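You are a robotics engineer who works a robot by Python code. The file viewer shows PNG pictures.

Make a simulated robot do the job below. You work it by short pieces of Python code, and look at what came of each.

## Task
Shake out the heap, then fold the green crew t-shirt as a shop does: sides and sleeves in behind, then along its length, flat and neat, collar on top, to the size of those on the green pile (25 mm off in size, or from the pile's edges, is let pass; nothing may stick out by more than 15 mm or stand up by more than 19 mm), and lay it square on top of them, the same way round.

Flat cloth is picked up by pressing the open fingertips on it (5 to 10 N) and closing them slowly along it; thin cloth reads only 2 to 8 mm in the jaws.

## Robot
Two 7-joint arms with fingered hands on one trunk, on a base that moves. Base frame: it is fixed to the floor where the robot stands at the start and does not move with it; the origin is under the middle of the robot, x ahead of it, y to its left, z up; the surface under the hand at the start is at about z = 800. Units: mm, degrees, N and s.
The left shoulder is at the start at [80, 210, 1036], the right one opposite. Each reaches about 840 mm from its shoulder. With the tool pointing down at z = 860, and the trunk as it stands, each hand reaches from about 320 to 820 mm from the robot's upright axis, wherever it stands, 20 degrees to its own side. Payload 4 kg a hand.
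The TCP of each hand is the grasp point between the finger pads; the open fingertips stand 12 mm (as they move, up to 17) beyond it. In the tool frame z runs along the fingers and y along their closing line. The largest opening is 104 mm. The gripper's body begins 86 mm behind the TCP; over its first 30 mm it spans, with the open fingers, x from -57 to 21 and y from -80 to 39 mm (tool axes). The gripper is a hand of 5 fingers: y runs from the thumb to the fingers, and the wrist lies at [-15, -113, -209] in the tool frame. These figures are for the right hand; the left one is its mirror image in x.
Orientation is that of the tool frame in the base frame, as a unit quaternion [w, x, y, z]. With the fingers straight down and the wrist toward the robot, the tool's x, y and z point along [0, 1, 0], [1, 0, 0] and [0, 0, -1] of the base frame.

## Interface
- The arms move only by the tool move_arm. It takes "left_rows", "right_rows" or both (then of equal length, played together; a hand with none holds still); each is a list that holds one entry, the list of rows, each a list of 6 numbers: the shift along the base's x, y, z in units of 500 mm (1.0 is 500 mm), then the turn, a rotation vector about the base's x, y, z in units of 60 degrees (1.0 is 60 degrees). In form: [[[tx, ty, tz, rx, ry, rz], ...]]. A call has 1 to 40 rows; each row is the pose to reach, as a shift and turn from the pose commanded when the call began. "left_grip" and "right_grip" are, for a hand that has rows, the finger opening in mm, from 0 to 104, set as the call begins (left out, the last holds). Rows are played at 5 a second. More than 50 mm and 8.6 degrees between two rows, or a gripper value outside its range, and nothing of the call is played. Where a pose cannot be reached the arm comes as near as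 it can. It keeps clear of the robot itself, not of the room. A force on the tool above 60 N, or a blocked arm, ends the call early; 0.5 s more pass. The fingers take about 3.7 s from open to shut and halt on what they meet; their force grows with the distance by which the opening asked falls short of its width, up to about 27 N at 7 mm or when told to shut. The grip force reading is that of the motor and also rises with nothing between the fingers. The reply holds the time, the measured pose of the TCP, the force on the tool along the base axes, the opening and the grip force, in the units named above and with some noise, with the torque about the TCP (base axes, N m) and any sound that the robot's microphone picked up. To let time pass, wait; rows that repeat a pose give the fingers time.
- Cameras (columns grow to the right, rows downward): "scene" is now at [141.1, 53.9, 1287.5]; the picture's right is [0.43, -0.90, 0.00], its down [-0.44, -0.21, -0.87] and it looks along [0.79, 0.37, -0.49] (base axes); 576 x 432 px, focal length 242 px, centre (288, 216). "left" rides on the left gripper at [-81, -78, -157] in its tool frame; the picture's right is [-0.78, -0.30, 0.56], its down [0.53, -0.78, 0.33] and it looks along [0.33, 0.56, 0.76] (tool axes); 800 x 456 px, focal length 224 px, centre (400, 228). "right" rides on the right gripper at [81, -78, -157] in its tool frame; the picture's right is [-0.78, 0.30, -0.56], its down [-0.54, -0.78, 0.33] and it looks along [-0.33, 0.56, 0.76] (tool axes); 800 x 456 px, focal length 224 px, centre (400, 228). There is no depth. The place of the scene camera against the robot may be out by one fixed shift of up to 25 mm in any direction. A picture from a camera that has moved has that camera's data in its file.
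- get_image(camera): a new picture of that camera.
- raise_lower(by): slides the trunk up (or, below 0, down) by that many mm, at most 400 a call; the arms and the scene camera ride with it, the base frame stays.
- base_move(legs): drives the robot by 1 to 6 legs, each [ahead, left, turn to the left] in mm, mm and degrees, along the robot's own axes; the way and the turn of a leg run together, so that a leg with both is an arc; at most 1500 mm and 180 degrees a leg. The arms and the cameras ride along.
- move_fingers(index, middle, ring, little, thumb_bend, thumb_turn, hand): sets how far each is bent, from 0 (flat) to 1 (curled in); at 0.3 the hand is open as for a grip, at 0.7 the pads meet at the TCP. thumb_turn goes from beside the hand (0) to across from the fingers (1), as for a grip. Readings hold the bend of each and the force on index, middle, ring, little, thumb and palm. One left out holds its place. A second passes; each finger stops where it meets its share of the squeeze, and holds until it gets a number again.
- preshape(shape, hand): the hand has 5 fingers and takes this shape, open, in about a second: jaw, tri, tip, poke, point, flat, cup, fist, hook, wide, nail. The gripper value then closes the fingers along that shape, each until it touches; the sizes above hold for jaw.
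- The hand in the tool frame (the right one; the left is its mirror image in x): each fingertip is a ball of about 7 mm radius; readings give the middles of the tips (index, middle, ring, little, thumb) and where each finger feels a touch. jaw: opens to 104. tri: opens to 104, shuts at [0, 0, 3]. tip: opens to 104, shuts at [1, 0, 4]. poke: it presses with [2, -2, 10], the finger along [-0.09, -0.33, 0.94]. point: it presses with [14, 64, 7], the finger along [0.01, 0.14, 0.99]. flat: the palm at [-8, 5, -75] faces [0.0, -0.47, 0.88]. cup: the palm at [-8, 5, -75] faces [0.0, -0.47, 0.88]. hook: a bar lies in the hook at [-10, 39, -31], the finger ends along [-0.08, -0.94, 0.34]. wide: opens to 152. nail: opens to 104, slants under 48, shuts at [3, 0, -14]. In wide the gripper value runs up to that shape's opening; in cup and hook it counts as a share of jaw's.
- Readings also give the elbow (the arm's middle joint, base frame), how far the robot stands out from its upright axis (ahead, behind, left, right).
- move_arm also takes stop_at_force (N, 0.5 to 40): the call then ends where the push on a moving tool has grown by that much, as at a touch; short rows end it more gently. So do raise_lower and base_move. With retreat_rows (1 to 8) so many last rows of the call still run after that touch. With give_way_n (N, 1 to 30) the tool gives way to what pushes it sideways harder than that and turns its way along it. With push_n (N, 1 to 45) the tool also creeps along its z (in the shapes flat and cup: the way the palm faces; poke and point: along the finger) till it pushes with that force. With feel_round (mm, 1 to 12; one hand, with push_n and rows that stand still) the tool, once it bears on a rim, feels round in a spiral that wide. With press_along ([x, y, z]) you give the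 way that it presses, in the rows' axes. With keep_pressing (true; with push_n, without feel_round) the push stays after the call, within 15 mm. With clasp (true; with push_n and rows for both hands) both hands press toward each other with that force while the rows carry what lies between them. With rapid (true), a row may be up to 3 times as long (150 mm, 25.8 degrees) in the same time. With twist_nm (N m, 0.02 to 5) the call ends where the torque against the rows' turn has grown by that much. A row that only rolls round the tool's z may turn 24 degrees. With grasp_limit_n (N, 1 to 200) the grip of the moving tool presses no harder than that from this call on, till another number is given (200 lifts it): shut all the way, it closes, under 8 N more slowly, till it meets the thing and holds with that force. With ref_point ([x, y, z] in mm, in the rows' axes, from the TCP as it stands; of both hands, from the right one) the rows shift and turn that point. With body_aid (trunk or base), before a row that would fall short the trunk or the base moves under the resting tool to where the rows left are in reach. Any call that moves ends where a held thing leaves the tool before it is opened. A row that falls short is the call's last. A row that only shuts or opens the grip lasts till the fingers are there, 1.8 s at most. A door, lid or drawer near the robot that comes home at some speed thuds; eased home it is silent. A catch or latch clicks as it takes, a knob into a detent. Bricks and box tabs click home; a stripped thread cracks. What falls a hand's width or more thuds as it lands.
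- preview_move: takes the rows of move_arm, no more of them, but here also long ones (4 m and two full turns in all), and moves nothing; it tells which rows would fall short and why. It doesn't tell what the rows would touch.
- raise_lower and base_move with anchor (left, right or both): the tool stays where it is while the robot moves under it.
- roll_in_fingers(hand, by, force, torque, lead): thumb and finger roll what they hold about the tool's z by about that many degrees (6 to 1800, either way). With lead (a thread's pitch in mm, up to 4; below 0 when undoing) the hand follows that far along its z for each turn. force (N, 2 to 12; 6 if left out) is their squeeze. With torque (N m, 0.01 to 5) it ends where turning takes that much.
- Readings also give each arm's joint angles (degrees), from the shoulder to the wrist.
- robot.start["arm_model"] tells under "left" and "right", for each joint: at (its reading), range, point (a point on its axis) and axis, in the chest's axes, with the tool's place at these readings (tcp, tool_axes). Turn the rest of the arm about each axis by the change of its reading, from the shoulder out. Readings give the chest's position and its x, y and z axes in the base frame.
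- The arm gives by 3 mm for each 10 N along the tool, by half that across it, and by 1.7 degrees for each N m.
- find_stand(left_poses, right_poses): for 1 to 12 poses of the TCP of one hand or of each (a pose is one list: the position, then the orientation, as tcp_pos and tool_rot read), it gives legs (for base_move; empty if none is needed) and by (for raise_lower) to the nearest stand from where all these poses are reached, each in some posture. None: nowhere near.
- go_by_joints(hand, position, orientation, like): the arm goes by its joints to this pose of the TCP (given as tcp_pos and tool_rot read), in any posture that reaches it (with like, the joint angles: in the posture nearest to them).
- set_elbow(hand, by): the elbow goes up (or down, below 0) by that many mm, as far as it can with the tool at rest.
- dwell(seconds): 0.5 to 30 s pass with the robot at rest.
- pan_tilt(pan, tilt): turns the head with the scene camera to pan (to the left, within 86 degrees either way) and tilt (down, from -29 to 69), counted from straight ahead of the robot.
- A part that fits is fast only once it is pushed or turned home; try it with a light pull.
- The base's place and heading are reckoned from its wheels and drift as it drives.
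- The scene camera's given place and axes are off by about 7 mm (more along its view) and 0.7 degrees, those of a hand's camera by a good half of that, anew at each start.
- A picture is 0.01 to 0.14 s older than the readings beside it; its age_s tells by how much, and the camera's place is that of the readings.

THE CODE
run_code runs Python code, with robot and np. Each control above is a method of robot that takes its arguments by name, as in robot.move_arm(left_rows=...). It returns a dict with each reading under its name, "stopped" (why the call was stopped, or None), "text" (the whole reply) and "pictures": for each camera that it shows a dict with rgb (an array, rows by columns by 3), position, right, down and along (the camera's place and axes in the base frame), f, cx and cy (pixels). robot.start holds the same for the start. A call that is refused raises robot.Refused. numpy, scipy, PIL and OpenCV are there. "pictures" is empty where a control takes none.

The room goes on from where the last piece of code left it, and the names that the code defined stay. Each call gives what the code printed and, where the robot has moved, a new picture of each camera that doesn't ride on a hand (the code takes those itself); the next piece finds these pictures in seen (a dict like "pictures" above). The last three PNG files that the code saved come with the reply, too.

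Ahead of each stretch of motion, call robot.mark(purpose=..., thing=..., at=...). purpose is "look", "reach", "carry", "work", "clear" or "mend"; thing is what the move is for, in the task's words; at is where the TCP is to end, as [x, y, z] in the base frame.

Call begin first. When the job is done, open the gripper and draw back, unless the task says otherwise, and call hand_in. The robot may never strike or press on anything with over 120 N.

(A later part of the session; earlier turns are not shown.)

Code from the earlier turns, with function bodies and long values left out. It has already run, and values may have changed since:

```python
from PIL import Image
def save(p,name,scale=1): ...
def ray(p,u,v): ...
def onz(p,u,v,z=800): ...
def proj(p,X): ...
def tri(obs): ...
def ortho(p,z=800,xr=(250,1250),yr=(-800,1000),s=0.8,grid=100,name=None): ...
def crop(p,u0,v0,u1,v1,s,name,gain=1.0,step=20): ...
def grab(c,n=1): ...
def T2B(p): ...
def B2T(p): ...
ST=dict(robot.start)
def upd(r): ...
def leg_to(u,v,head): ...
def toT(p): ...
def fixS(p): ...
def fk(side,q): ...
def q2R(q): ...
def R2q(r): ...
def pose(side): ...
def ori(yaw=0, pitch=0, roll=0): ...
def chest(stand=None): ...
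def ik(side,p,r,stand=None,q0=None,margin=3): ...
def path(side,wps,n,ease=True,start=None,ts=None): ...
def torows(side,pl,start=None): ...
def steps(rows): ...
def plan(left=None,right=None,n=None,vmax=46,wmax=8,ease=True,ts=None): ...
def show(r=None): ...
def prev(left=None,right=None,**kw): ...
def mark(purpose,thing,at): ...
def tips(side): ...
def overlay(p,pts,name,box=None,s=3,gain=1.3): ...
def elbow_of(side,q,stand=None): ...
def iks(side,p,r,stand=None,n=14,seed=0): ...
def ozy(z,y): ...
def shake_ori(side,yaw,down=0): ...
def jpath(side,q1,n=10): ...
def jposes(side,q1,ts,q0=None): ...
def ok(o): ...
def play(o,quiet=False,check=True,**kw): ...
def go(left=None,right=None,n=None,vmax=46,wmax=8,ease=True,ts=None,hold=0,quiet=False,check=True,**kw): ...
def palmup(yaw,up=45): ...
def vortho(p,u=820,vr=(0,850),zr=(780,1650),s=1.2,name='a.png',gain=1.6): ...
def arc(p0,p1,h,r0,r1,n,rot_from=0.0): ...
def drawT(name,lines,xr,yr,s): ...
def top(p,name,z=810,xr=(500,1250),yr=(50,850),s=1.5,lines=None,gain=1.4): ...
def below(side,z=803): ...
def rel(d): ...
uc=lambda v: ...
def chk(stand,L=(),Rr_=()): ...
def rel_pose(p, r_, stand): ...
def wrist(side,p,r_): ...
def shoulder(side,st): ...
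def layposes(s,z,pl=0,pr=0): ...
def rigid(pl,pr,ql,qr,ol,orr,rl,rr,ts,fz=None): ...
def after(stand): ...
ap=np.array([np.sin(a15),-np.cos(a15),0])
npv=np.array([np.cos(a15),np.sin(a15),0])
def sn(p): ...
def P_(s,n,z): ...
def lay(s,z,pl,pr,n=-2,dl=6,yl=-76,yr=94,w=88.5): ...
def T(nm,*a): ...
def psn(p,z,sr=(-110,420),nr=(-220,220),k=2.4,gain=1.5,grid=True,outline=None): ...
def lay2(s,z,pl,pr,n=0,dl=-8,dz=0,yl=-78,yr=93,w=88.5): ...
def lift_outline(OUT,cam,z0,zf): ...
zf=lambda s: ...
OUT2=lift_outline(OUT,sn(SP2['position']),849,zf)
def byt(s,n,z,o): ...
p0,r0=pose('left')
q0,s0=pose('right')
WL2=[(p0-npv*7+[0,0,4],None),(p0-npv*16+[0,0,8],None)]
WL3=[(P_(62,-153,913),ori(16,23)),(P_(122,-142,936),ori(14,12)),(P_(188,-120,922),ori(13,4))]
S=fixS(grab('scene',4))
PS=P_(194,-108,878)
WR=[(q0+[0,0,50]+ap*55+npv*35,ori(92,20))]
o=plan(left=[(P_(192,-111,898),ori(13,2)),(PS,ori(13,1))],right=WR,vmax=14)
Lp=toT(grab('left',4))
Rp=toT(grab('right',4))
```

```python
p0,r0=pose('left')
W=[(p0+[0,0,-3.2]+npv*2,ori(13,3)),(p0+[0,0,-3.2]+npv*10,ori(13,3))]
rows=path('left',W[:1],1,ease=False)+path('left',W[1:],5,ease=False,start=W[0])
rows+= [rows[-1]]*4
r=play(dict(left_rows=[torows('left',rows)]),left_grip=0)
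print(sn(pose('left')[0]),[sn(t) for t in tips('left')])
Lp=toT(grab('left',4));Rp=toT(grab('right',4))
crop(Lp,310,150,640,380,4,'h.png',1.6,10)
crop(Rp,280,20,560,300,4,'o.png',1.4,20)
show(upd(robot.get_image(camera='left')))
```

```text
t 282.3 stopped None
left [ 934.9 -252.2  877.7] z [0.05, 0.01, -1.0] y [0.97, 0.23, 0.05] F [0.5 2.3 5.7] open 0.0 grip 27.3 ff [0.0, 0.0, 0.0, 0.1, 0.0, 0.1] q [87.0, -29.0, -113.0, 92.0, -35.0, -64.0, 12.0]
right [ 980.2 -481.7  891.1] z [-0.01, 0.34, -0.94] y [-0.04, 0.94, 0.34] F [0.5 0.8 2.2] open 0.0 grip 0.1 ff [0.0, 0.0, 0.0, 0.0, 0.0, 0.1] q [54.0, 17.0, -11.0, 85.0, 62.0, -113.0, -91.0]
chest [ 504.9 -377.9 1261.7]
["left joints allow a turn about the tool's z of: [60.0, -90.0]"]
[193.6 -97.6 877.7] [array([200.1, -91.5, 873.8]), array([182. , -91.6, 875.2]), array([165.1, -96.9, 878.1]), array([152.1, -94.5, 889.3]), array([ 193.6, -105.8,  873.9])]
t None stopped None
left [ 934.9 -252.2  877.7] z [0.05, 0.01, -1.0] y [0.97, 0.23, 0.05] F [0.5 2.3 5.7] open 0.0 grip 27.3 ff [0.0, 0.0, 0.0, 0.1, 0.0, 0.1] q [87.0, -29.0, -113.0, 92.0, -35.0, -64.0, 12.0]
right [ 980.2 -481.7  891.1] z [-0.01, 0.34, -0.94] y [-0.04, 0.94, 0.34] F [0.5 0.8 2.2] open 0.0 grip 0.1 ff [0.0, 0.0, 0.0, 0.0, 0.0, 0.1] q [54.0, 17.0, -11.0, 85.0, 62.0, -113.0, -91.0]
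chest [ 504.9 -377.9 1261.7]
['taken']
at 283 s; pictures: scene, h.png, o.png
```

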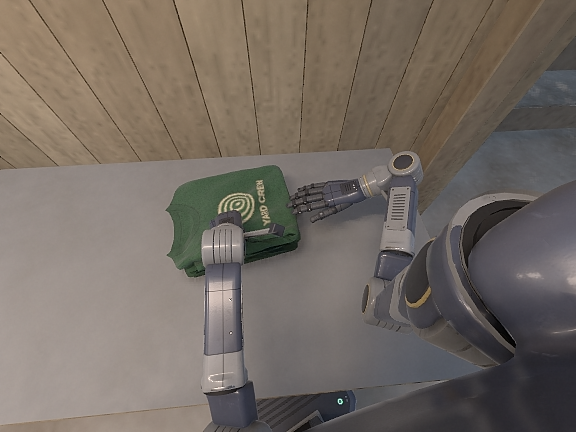

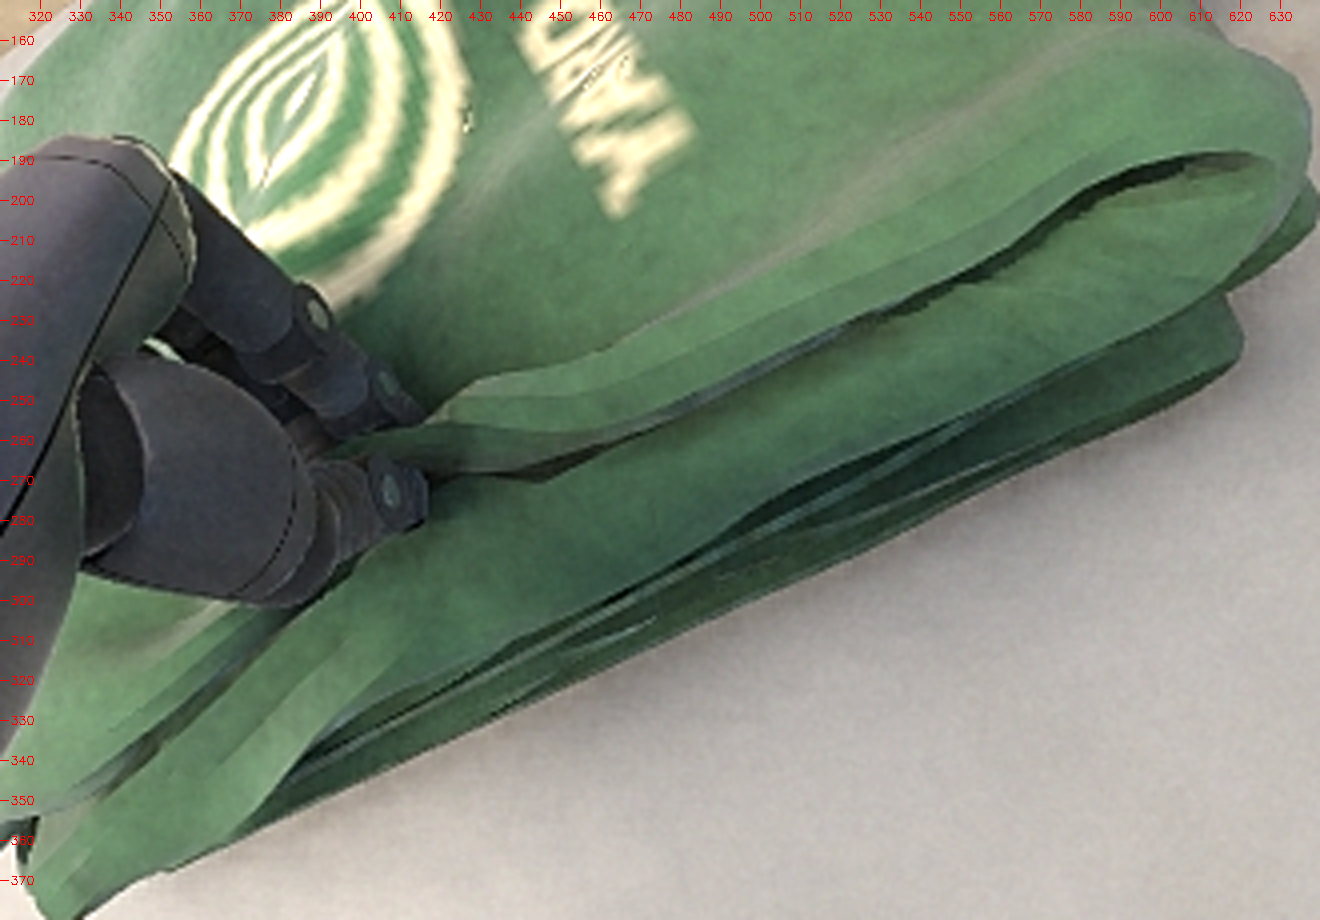

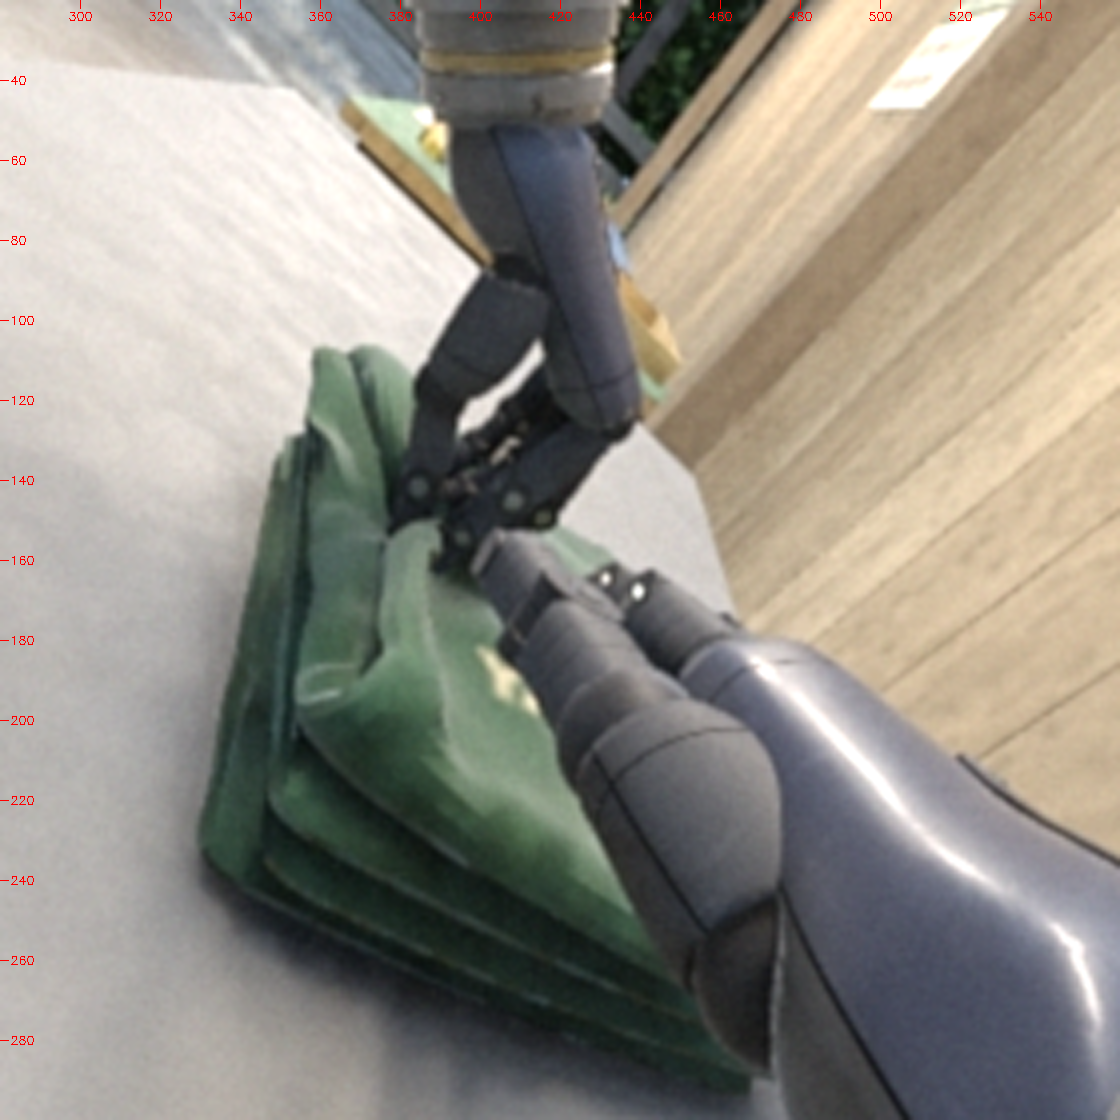

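```python
p0,r0=pose('left')
mark('mend','green crew t-shirt (top half)',P_(206,-130,890))
r=go(left=[(P_(196,-102,896),ori(13,6))],n=4,hold=1)
Lp=toT(grab('left',4));Rp=toT(grab('right',4));S=fixS(grab('scene',4))
crop(Lp,310,150,640,380,4,'h.png',1.6,10)
crop(Rp,280,20,560,300,4,'o.png',1.4,20)
Image.fromarray(psn(S,876,outline=OUT2)).save('s.png')
```

```text
t 284.5 stopped None
left [ 931.  -256.5  893. ] z [0.1, 0.02, -0.99] y [0.97, 0.22, 0.1] F [ 2.1  0.9 -1.1] open 0.0 grip 26.9 ff [0.1, 0.1, 0.0, 0.0, 0.1, 0.0] q [84.0, -28.0, -113.0, 96.0, -35.0, -64.0, 12.0]
right [ 980.5 -481.6  891.2] z [-0.01, 0.34, -0.94] y [-0.04, 0.94, 0.34] F [0.4 0.8 2.1] open 0.0 grip 0.1 ff [0.1, 0.0, 0.0, 0.0, 0.0, 0.0] q [54.0, 17.0, -11.0, 85.0, 62.0, -113.0, -91.0]
chest [ 505.6 -377.8 1261.7]
["left joints allow a turn about the tool's z of: [70.0, -100.0]"]
at 286 s; pictures: scene, h.png, o.png, s.png
```

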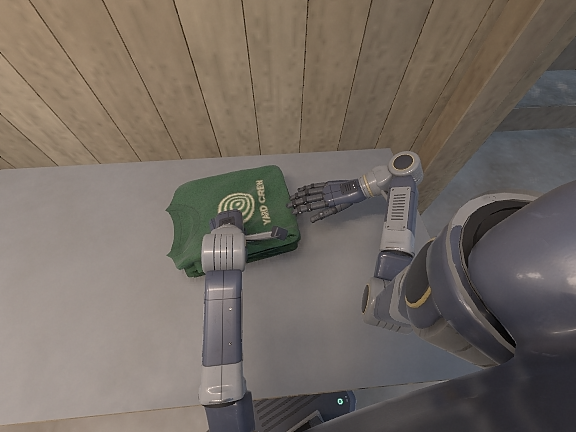

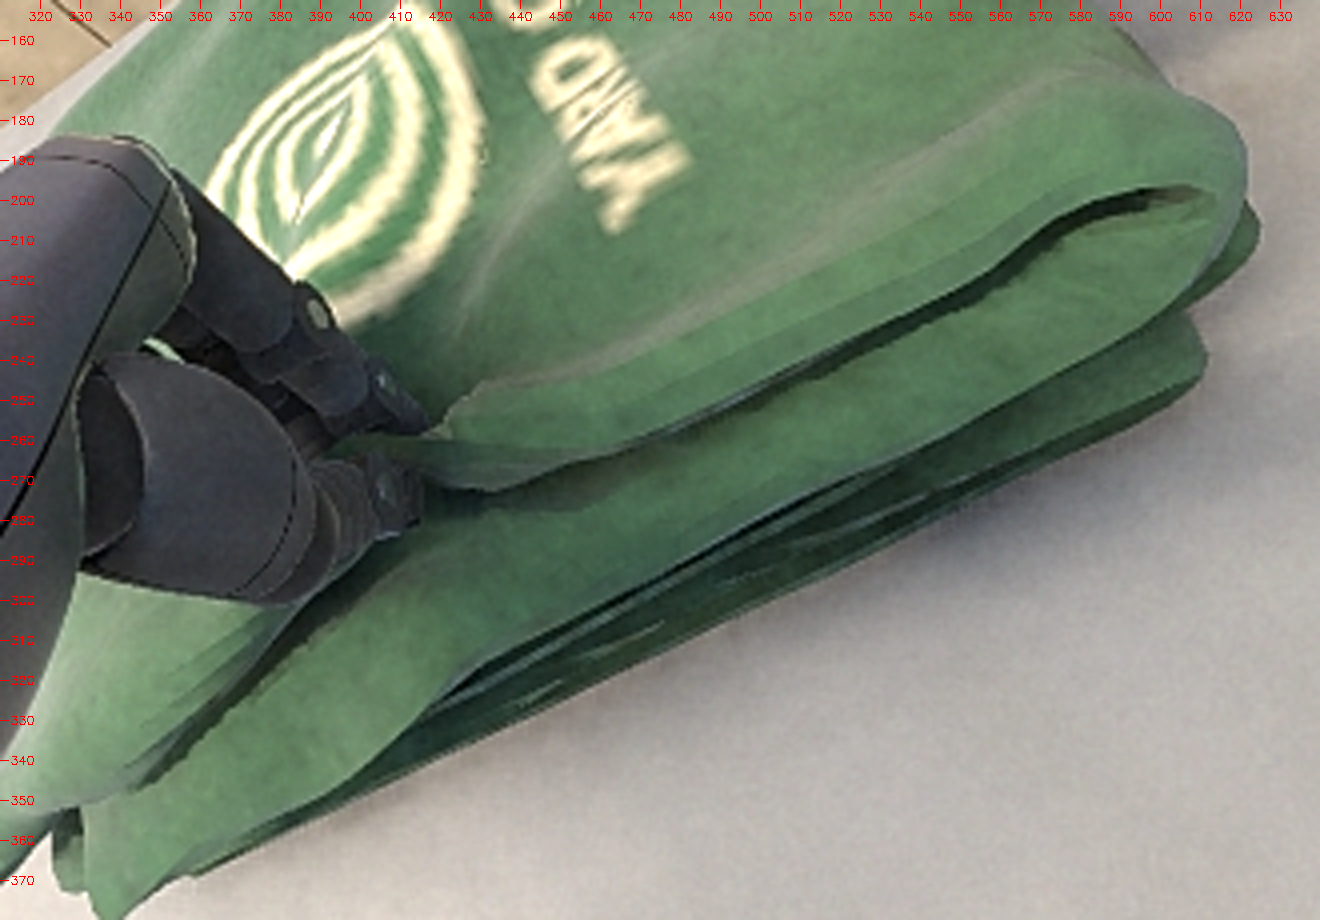

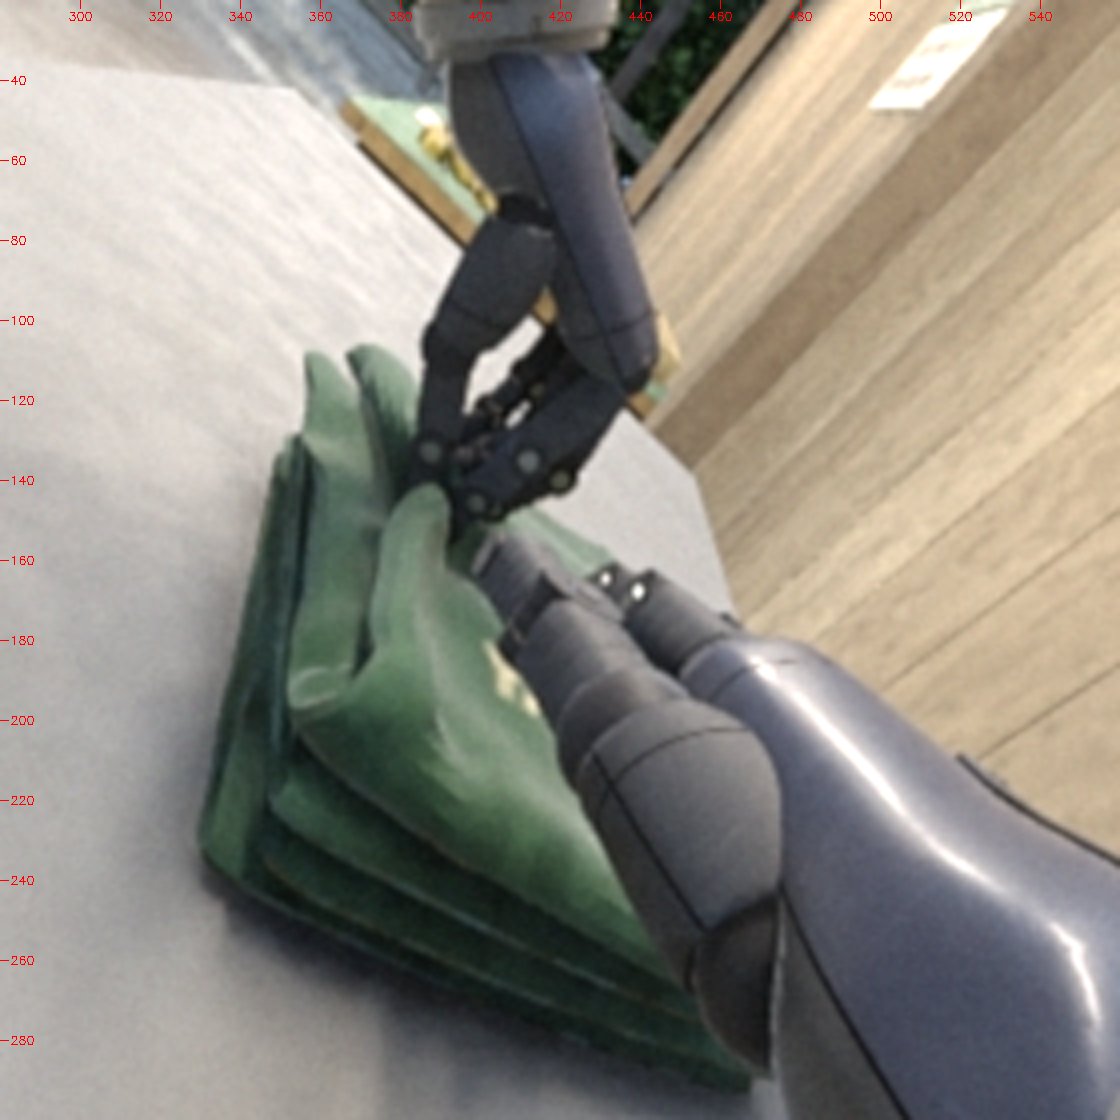

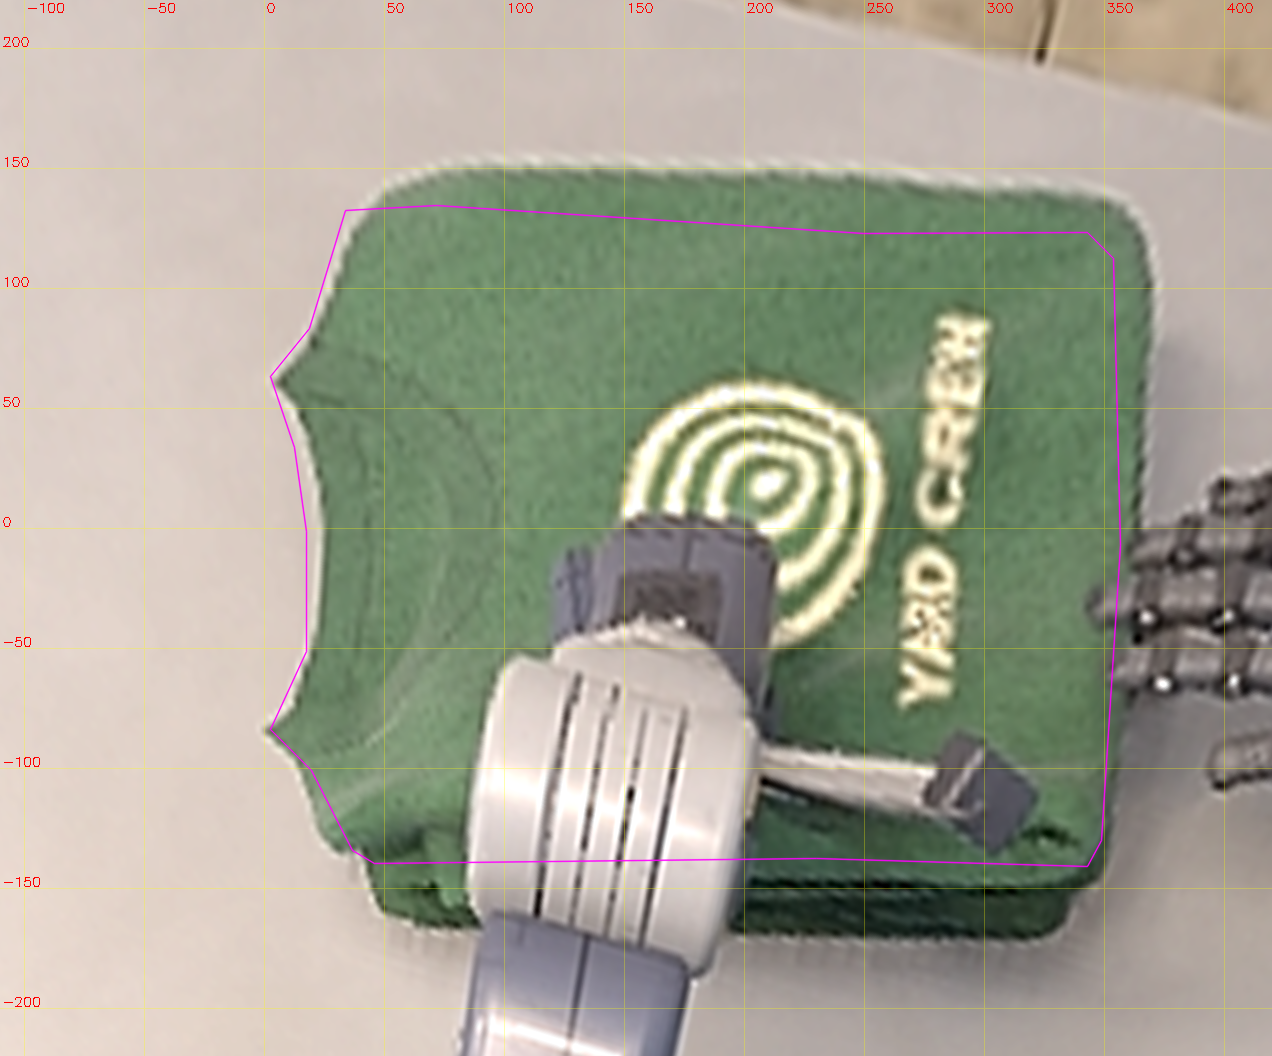

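```python
r=go(left=[(P_(203,-114,897),ori(13,11)),(P_(209,-124,893),ori(13,16))],n=7,hold=1)
print(sn(pose('left')[0]))
Lp=toT(grab('left',4));Rp=toT(grab('right',4));S=fixS(grab('scene',4))
crop(Lp,280,40,660,380,3.4,'h.png',1.6,20)
crop(Rp,280,20,560,300,4,'o.png',1.4,20)
Image.fromarray(psn(S,876,outline=OUT2)).save('s.png')
```

```text
t 287.9 stopped None
left [ 913.4 -273.1  893.3] z [0.27, 0.06, -0.96] y [0.94, 0.22, 0.27] F [ 2.1  1.4 -1.5] open 0.0 grip 27.5 ff [0.0, 0.1, 0.1, 0.1, 0.0, 0.0] q [66.0, -16.0, -109.0, 100.0, -41.0, -58.0, 32.0]
right [ 980.6 -481.7  891. ] z [-0.01, 0.34, -0.94] y [-0.04, 0.94, 0.34] F [0.5 0.8 2.2] open 0.0 grip 0.1 ff [0.1, 0.0, 0.0, 0.1, 0.0, 0.1] q [54.0, 17.0, -11.0, 85.0, 62.0, -113.0, -91.0]
chest [ 505.6 -377.7 1261.7]
["left joints allow a turn about the tool's z of: [110.0, -140.0]"]
[ 208.2 -123.7  893.3]
at 288 s; pictures: scene, h.png, o.png, s.png
```

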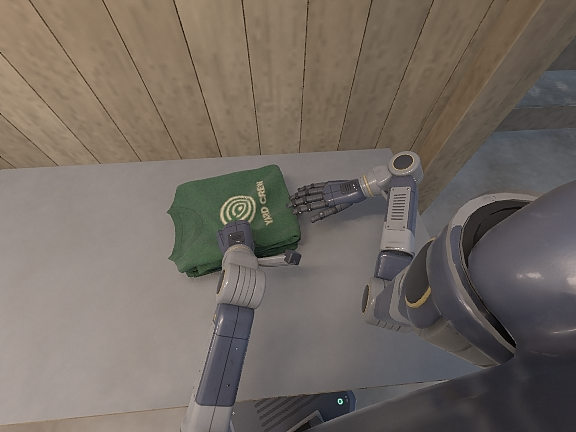

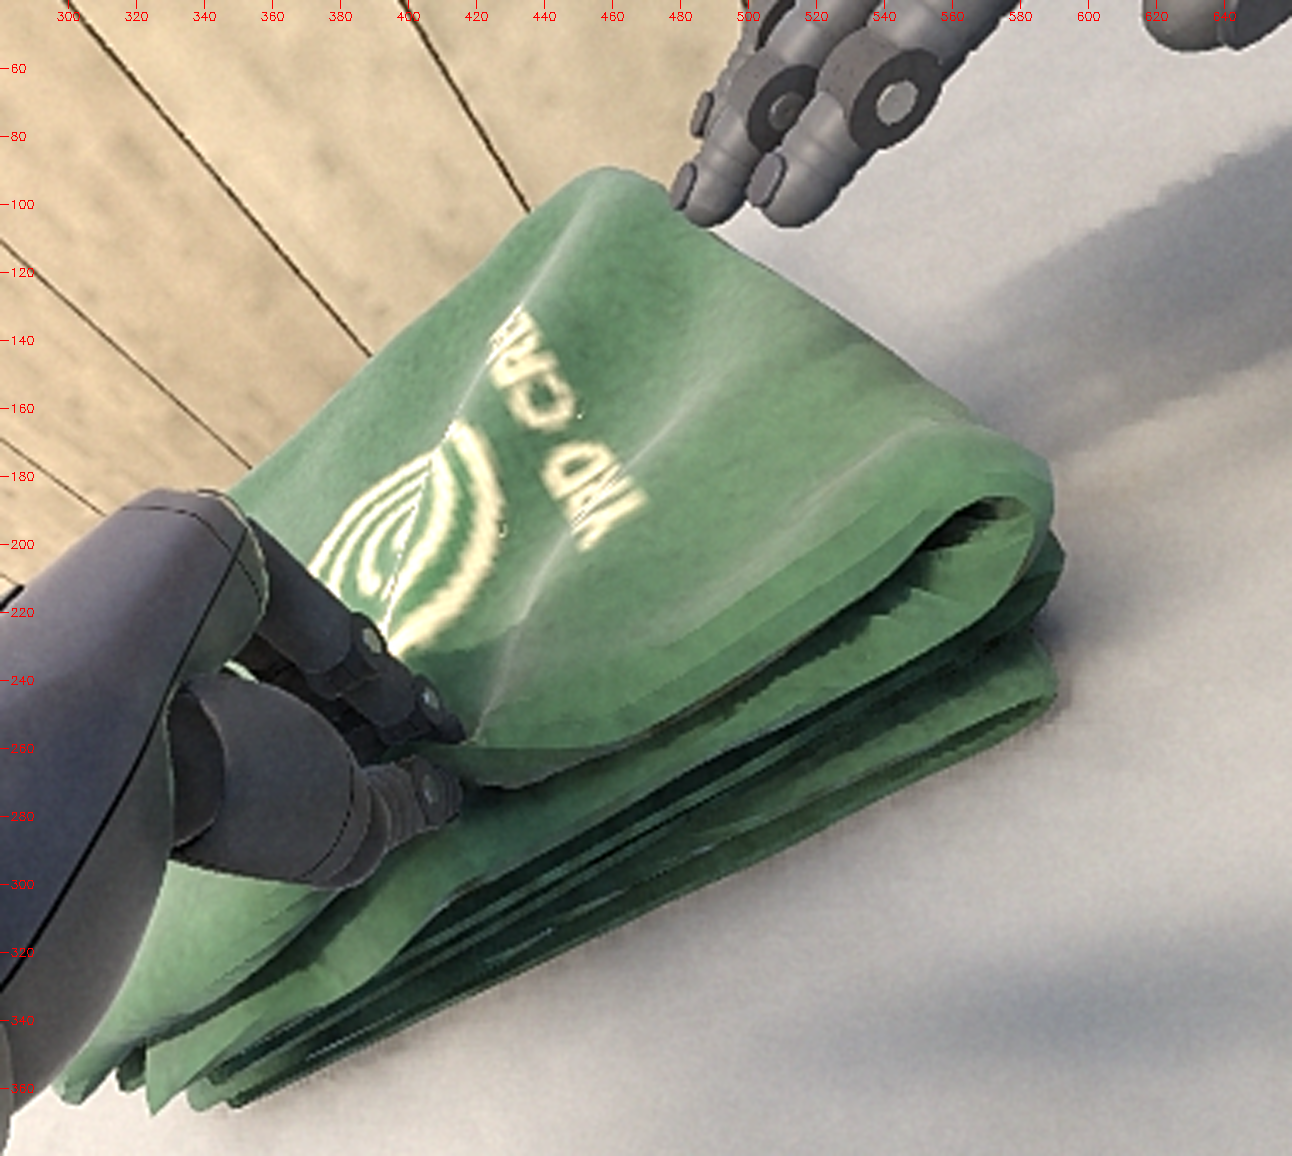

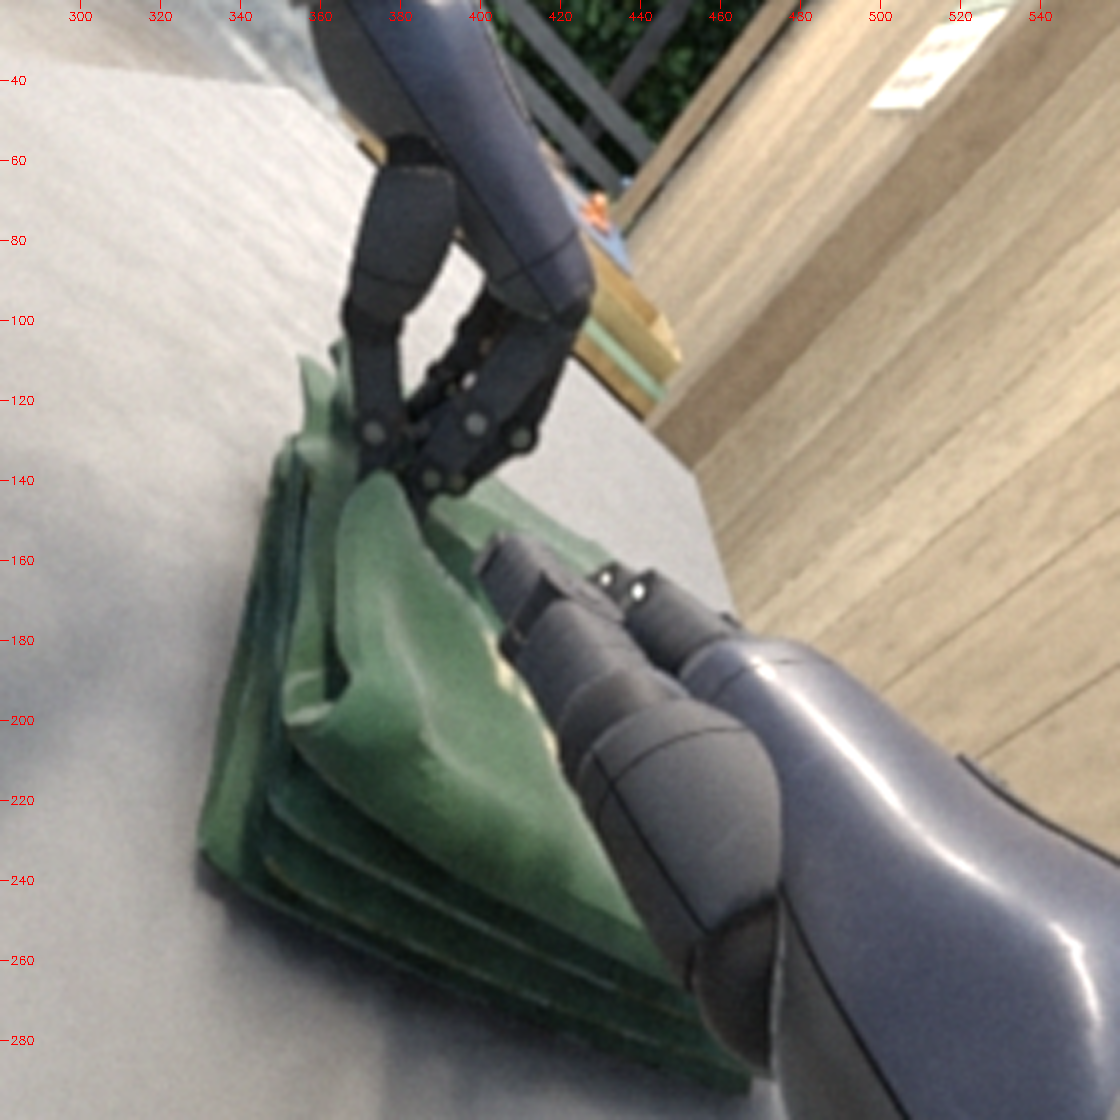

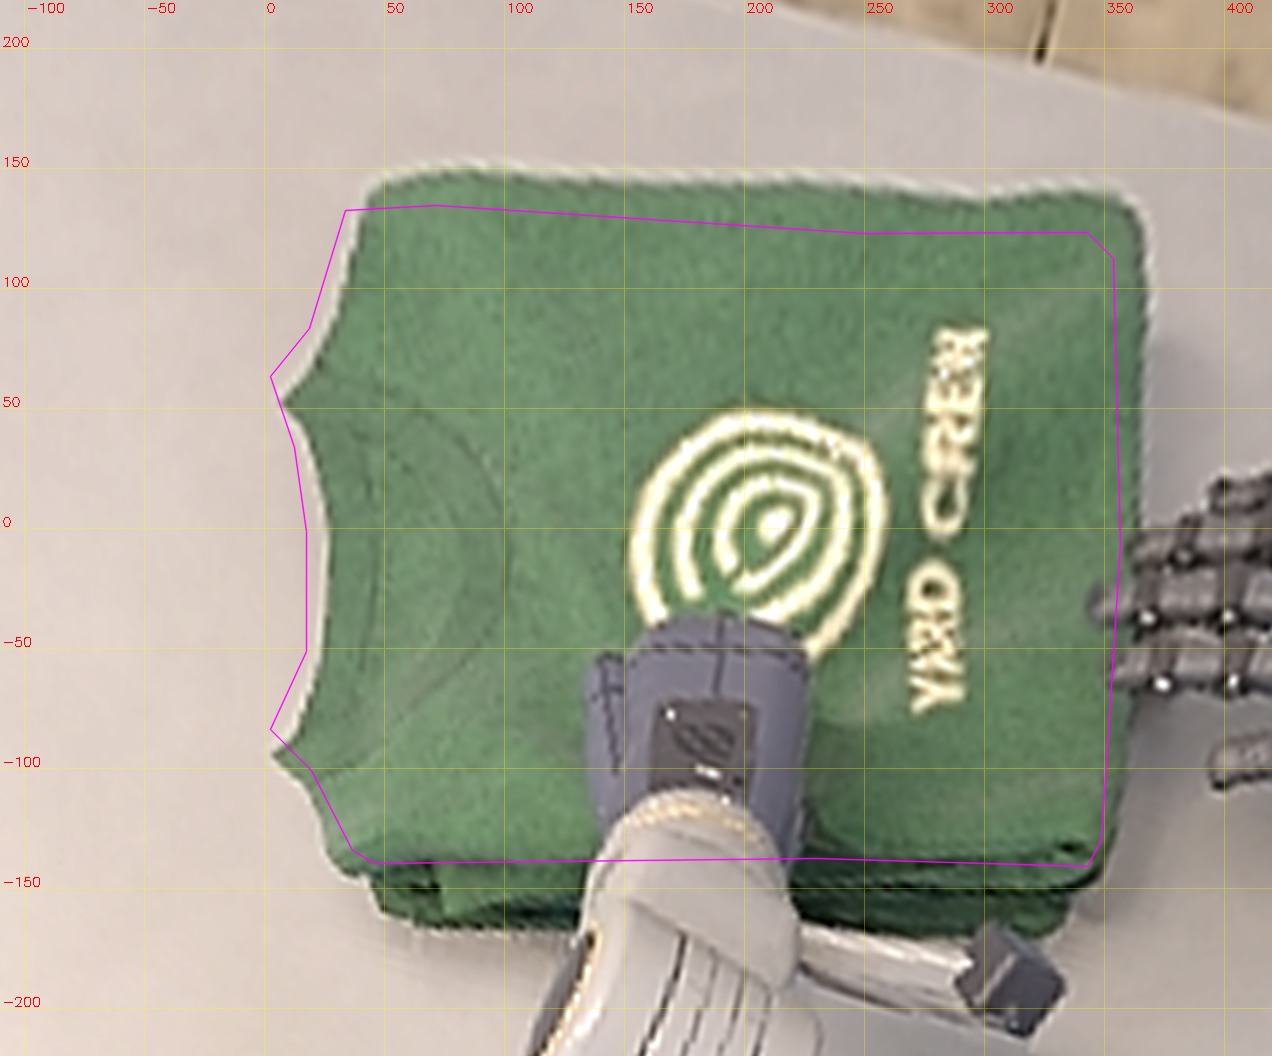

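```python
q0,s0=pose('right')
mark('mend','green crew t-shirt (top half)',P_(209,-111,882))
r=go(left=[(P_(209,-111,882),ori(13,22))],n=5,quiet=True)
p0,r0=pose('left')
WL2=[(p0-npv*6+[0,0,4],None),(p0-npv*14+[0,0,9],None)]
mark('clear','green crew t-shirt (near edge)',WL2[-1][0])
r=play(dict(left_rows=[torows('left',path('left',WL2,5,ease=False))]),left_grip=32,quiet=True)
WL3=[(P_(200,-138,915),ori(10,20)),(P_(150,-90,945),ori(-12,20)),(P_(105,-30,935),ori(-36,22))]
WR=[(P_(500,-130,915),ori(70,22))]
o=plan(WL3,WR,vmax=30);print(ok(o))
chk(None,WL3,WR)
Lp=toT(grab('left',4));Rp=toT(grab('right',4));S=fixS(grab('scene',4))
crop(Lp,280,40,660,380,3.4,'h.png',1.6,20)
crop(Rp,280,20,560,300,4,'o.png',1.4,20)
Image.fromarray(psn(S,876,outline=OUT2)).save('s.png')
```

```text
(False, 'left hand would fall short: row 7, 8, 9 (row 7: joint 1 at its end (1 is at the shoulder); short by 14.0 mm and 4.0 degrees; another posture of the arm reaches the last pose; with body_aid the robot looks for a place from which the rows are in reach)')
   left [ 897.5 -268.9  915. ] err 0.0 [-8.0, 2.0, -48.0, 107.0, -36.0, -64.0, 44.0] elbow [ 479.1 -142.4  961.6]
   left [ 930.9 -208.2  945. ] err 0.0 [10.0, 7.0, -38.0, 109.0, 12.0, -58.0, -8.0] elbow [ 494.8 -134.4  962.1]
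   left [ 977.2 -149.2  935. ] err 0.0 [16.0, 24.0, -30.0, 86.0, 56.0, -65.0, -50.0] elbow [559.8 -76.8 981.4]
   right [ 982.8 -556.6  915. ] err 0.0 [63.0, 14.0, -1.0, 93.0, 63.0, -112.0, -84.0] elbow [ 706.6 -566.5  964.2]
at 291 s; pictures: scene, h.png, o.png, s.png
```

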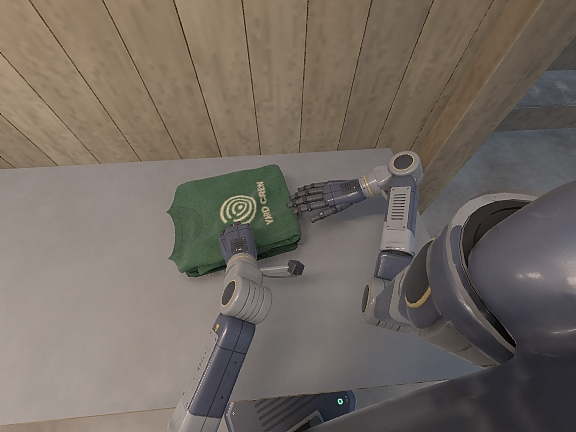

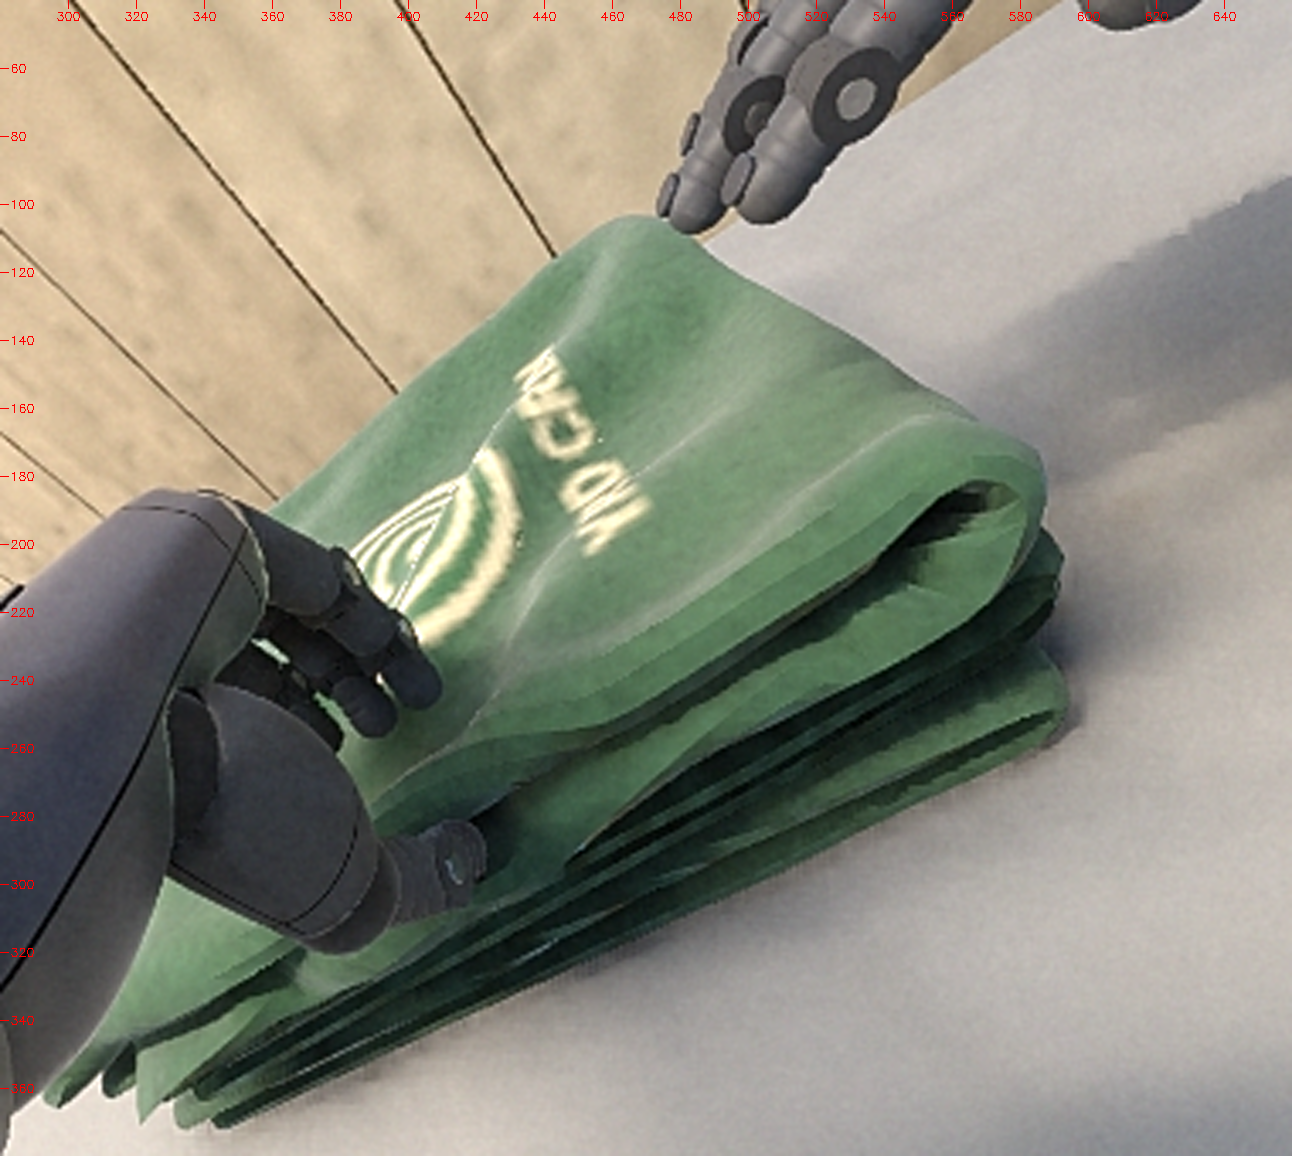

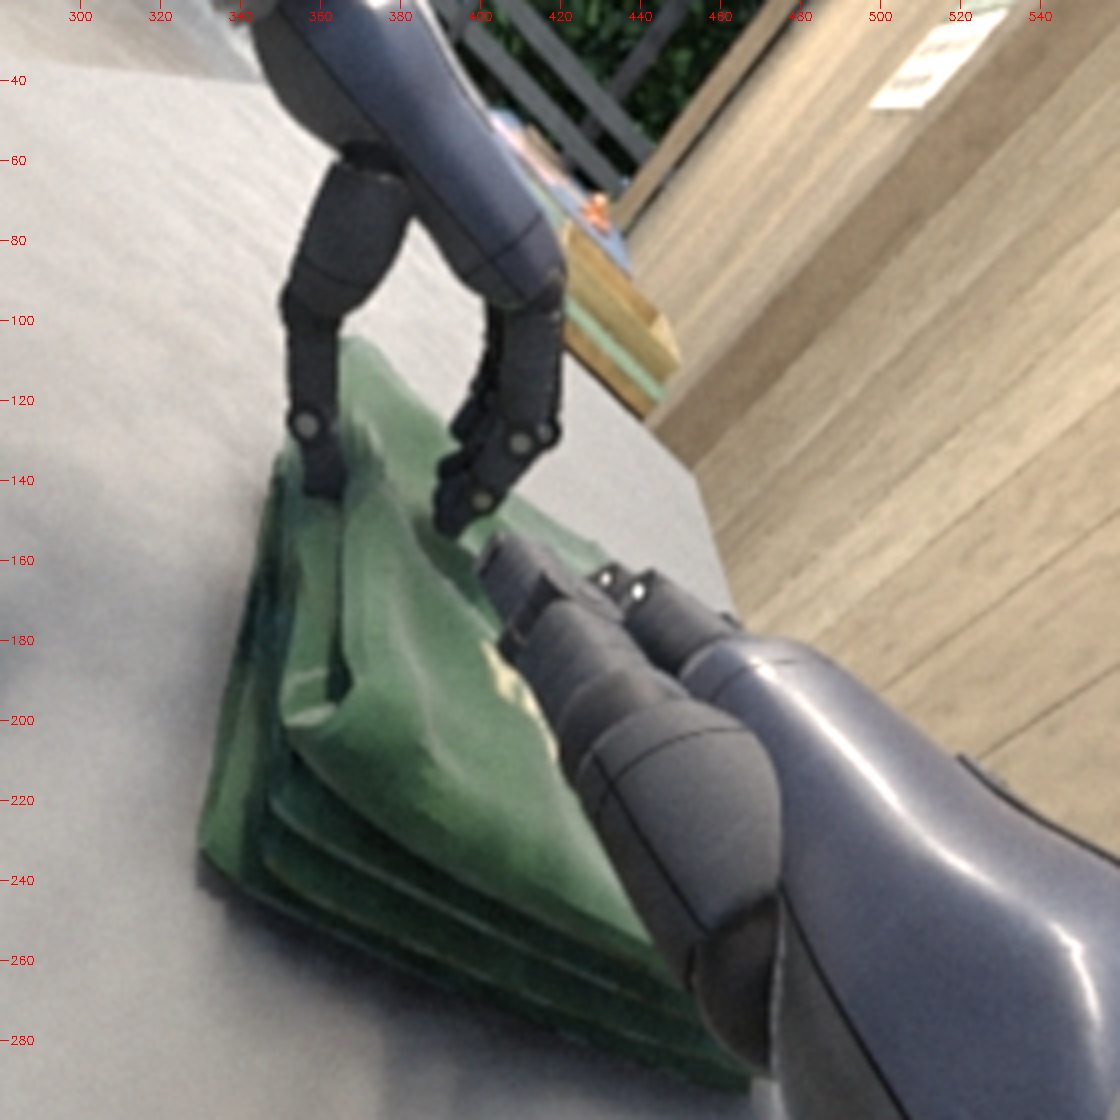

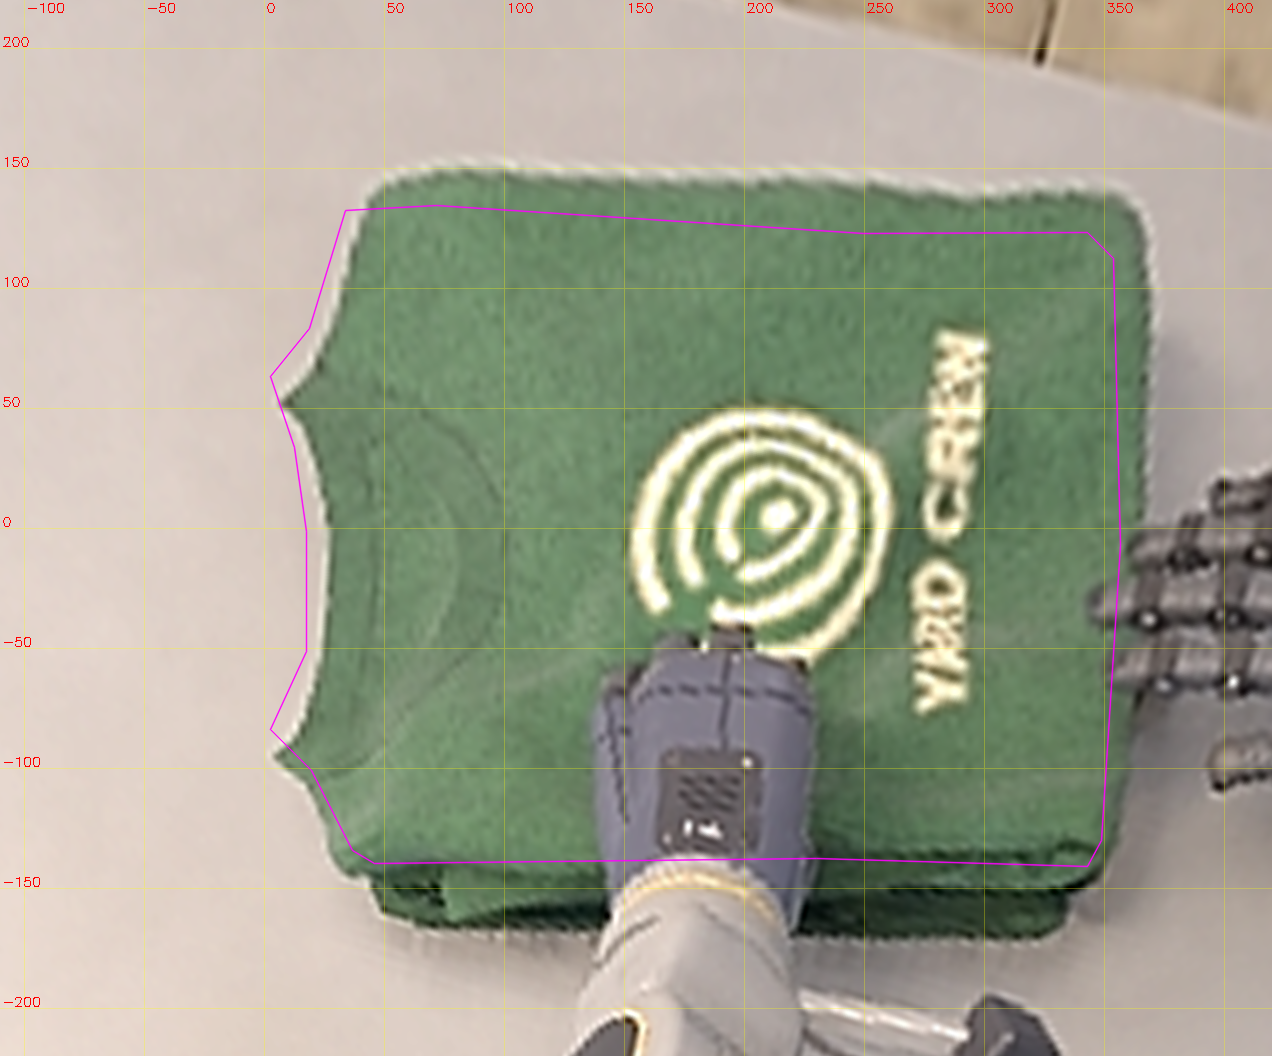

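```python
show();print(B2T(ST['left_elbow']))
cands={
'A':[(P_(200,-140,915),ori(10,24)),(P_(140,-130,950),ori(-5,26)),(P_(105,-30,935),ori(-36,22))],
'B':[(P_(205,-138,918),ori(13,22)),(P_(190,-40,950),ori(5,22)),(P_(105,-30,935),ori(-36,22))],
'C':[(P_(200,-138,918),ori(5,22)),(P_(170,-110,955),ori(-30,20)),(P_(105,-30,935),ori(-36,22))],
'D':[(P_(205,-138,918),ori(13,22)),(P_(230,-80,950),ori(-15,20)),(P_(105,-30,935),ori(-36,22))],
'E':[(P_(205,-138,918),ori(13,22)),(P_(90,-120,950),ori(10,20)),(P_(105,-30,935),ori(-36,22))],
'F':[(P_(205,-138,918),ori(13,22)),(P_(160,-90,950),ori(0,22)),(P_(125,-50,935),ori(-20,22))],
}
for k,w in cands.items():
    for vm in(30,14):
        print(k,vm,ok(plan(w,vmax=vm,wmax=vm/5))[1][:150])
```

```text
left [ 912.3 -275.2  890.8] z [0.36, 0.08, -0.93] y [0.9, 0.21, 0.37] F [-0.2  1.8 -1.2] open 32.6 grip 0.1 ff [0.0, 0.0, 0.0, 0.0, 0.0, 0.1] q [59.0, -8.0, -109.0, 99.0, -46.0, -56.0, 46.0]
right [ 980.5 -481.6  891. ] z [-0.01, 0.34, -0.94] y [-0.04, 0.94, 0.34] F [0.5 0.9 2.3] open 0.0 grip 0.0 ff [0.0, 0.0, 0.0, 0.1, 0.0, 0.0] q [54.0, 17.0, -11.0, 85.0, 62.0, -113.0, -91.0]
chest [ 505.4 -377.6 1261.1]
[ 463.2 -186.1  963. ]
A 30 every row is in reach
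A 14 every row is in reach
B 30 left hand would fall short: row 15, 16, 17, 18, 19, 20 (row 15: joint 1 at its end (1 is at the shoulder); short by 6.0 mm and 3.0 degrees; another po
B 14 left hand would fall short: row 30, 31, 32, 33, 34, 35, 36, 37, 38, 39, 40 (row 30: joint 1 at its end (1 is at the shoulder); short by 4.0 mm and 1.0
C 30 every row is in reach
C 14 every row is in reach
D 30 left hand would fall short: row 15, 16, 17 (row 15: joint 1 at its end (1 is at the shoulder); short by 31.0 mm and 3.0 degrees; another posture of th
D 14 left hand would fall short: row 32, 33, 34, 35, 36, 37 (row 32: joint 1 at its end (1 is at the shoulder); short by 11.0 mm and 1.0 degrees; another p
E 30 every row is in reach
Traceback (most recent call last):
  File "code126", line 12, in <module>
    print(k,vm,ok(plan(w,vmax=vm,wmax=vm/5))[1][:150])
                  ~~~~^^^^^^^^^^^^^^^^^^^^^
  File "code7", line 71, in plan
    raise ValueError('too long')
ValueError: too long
at 291 s; pictures: scene
```

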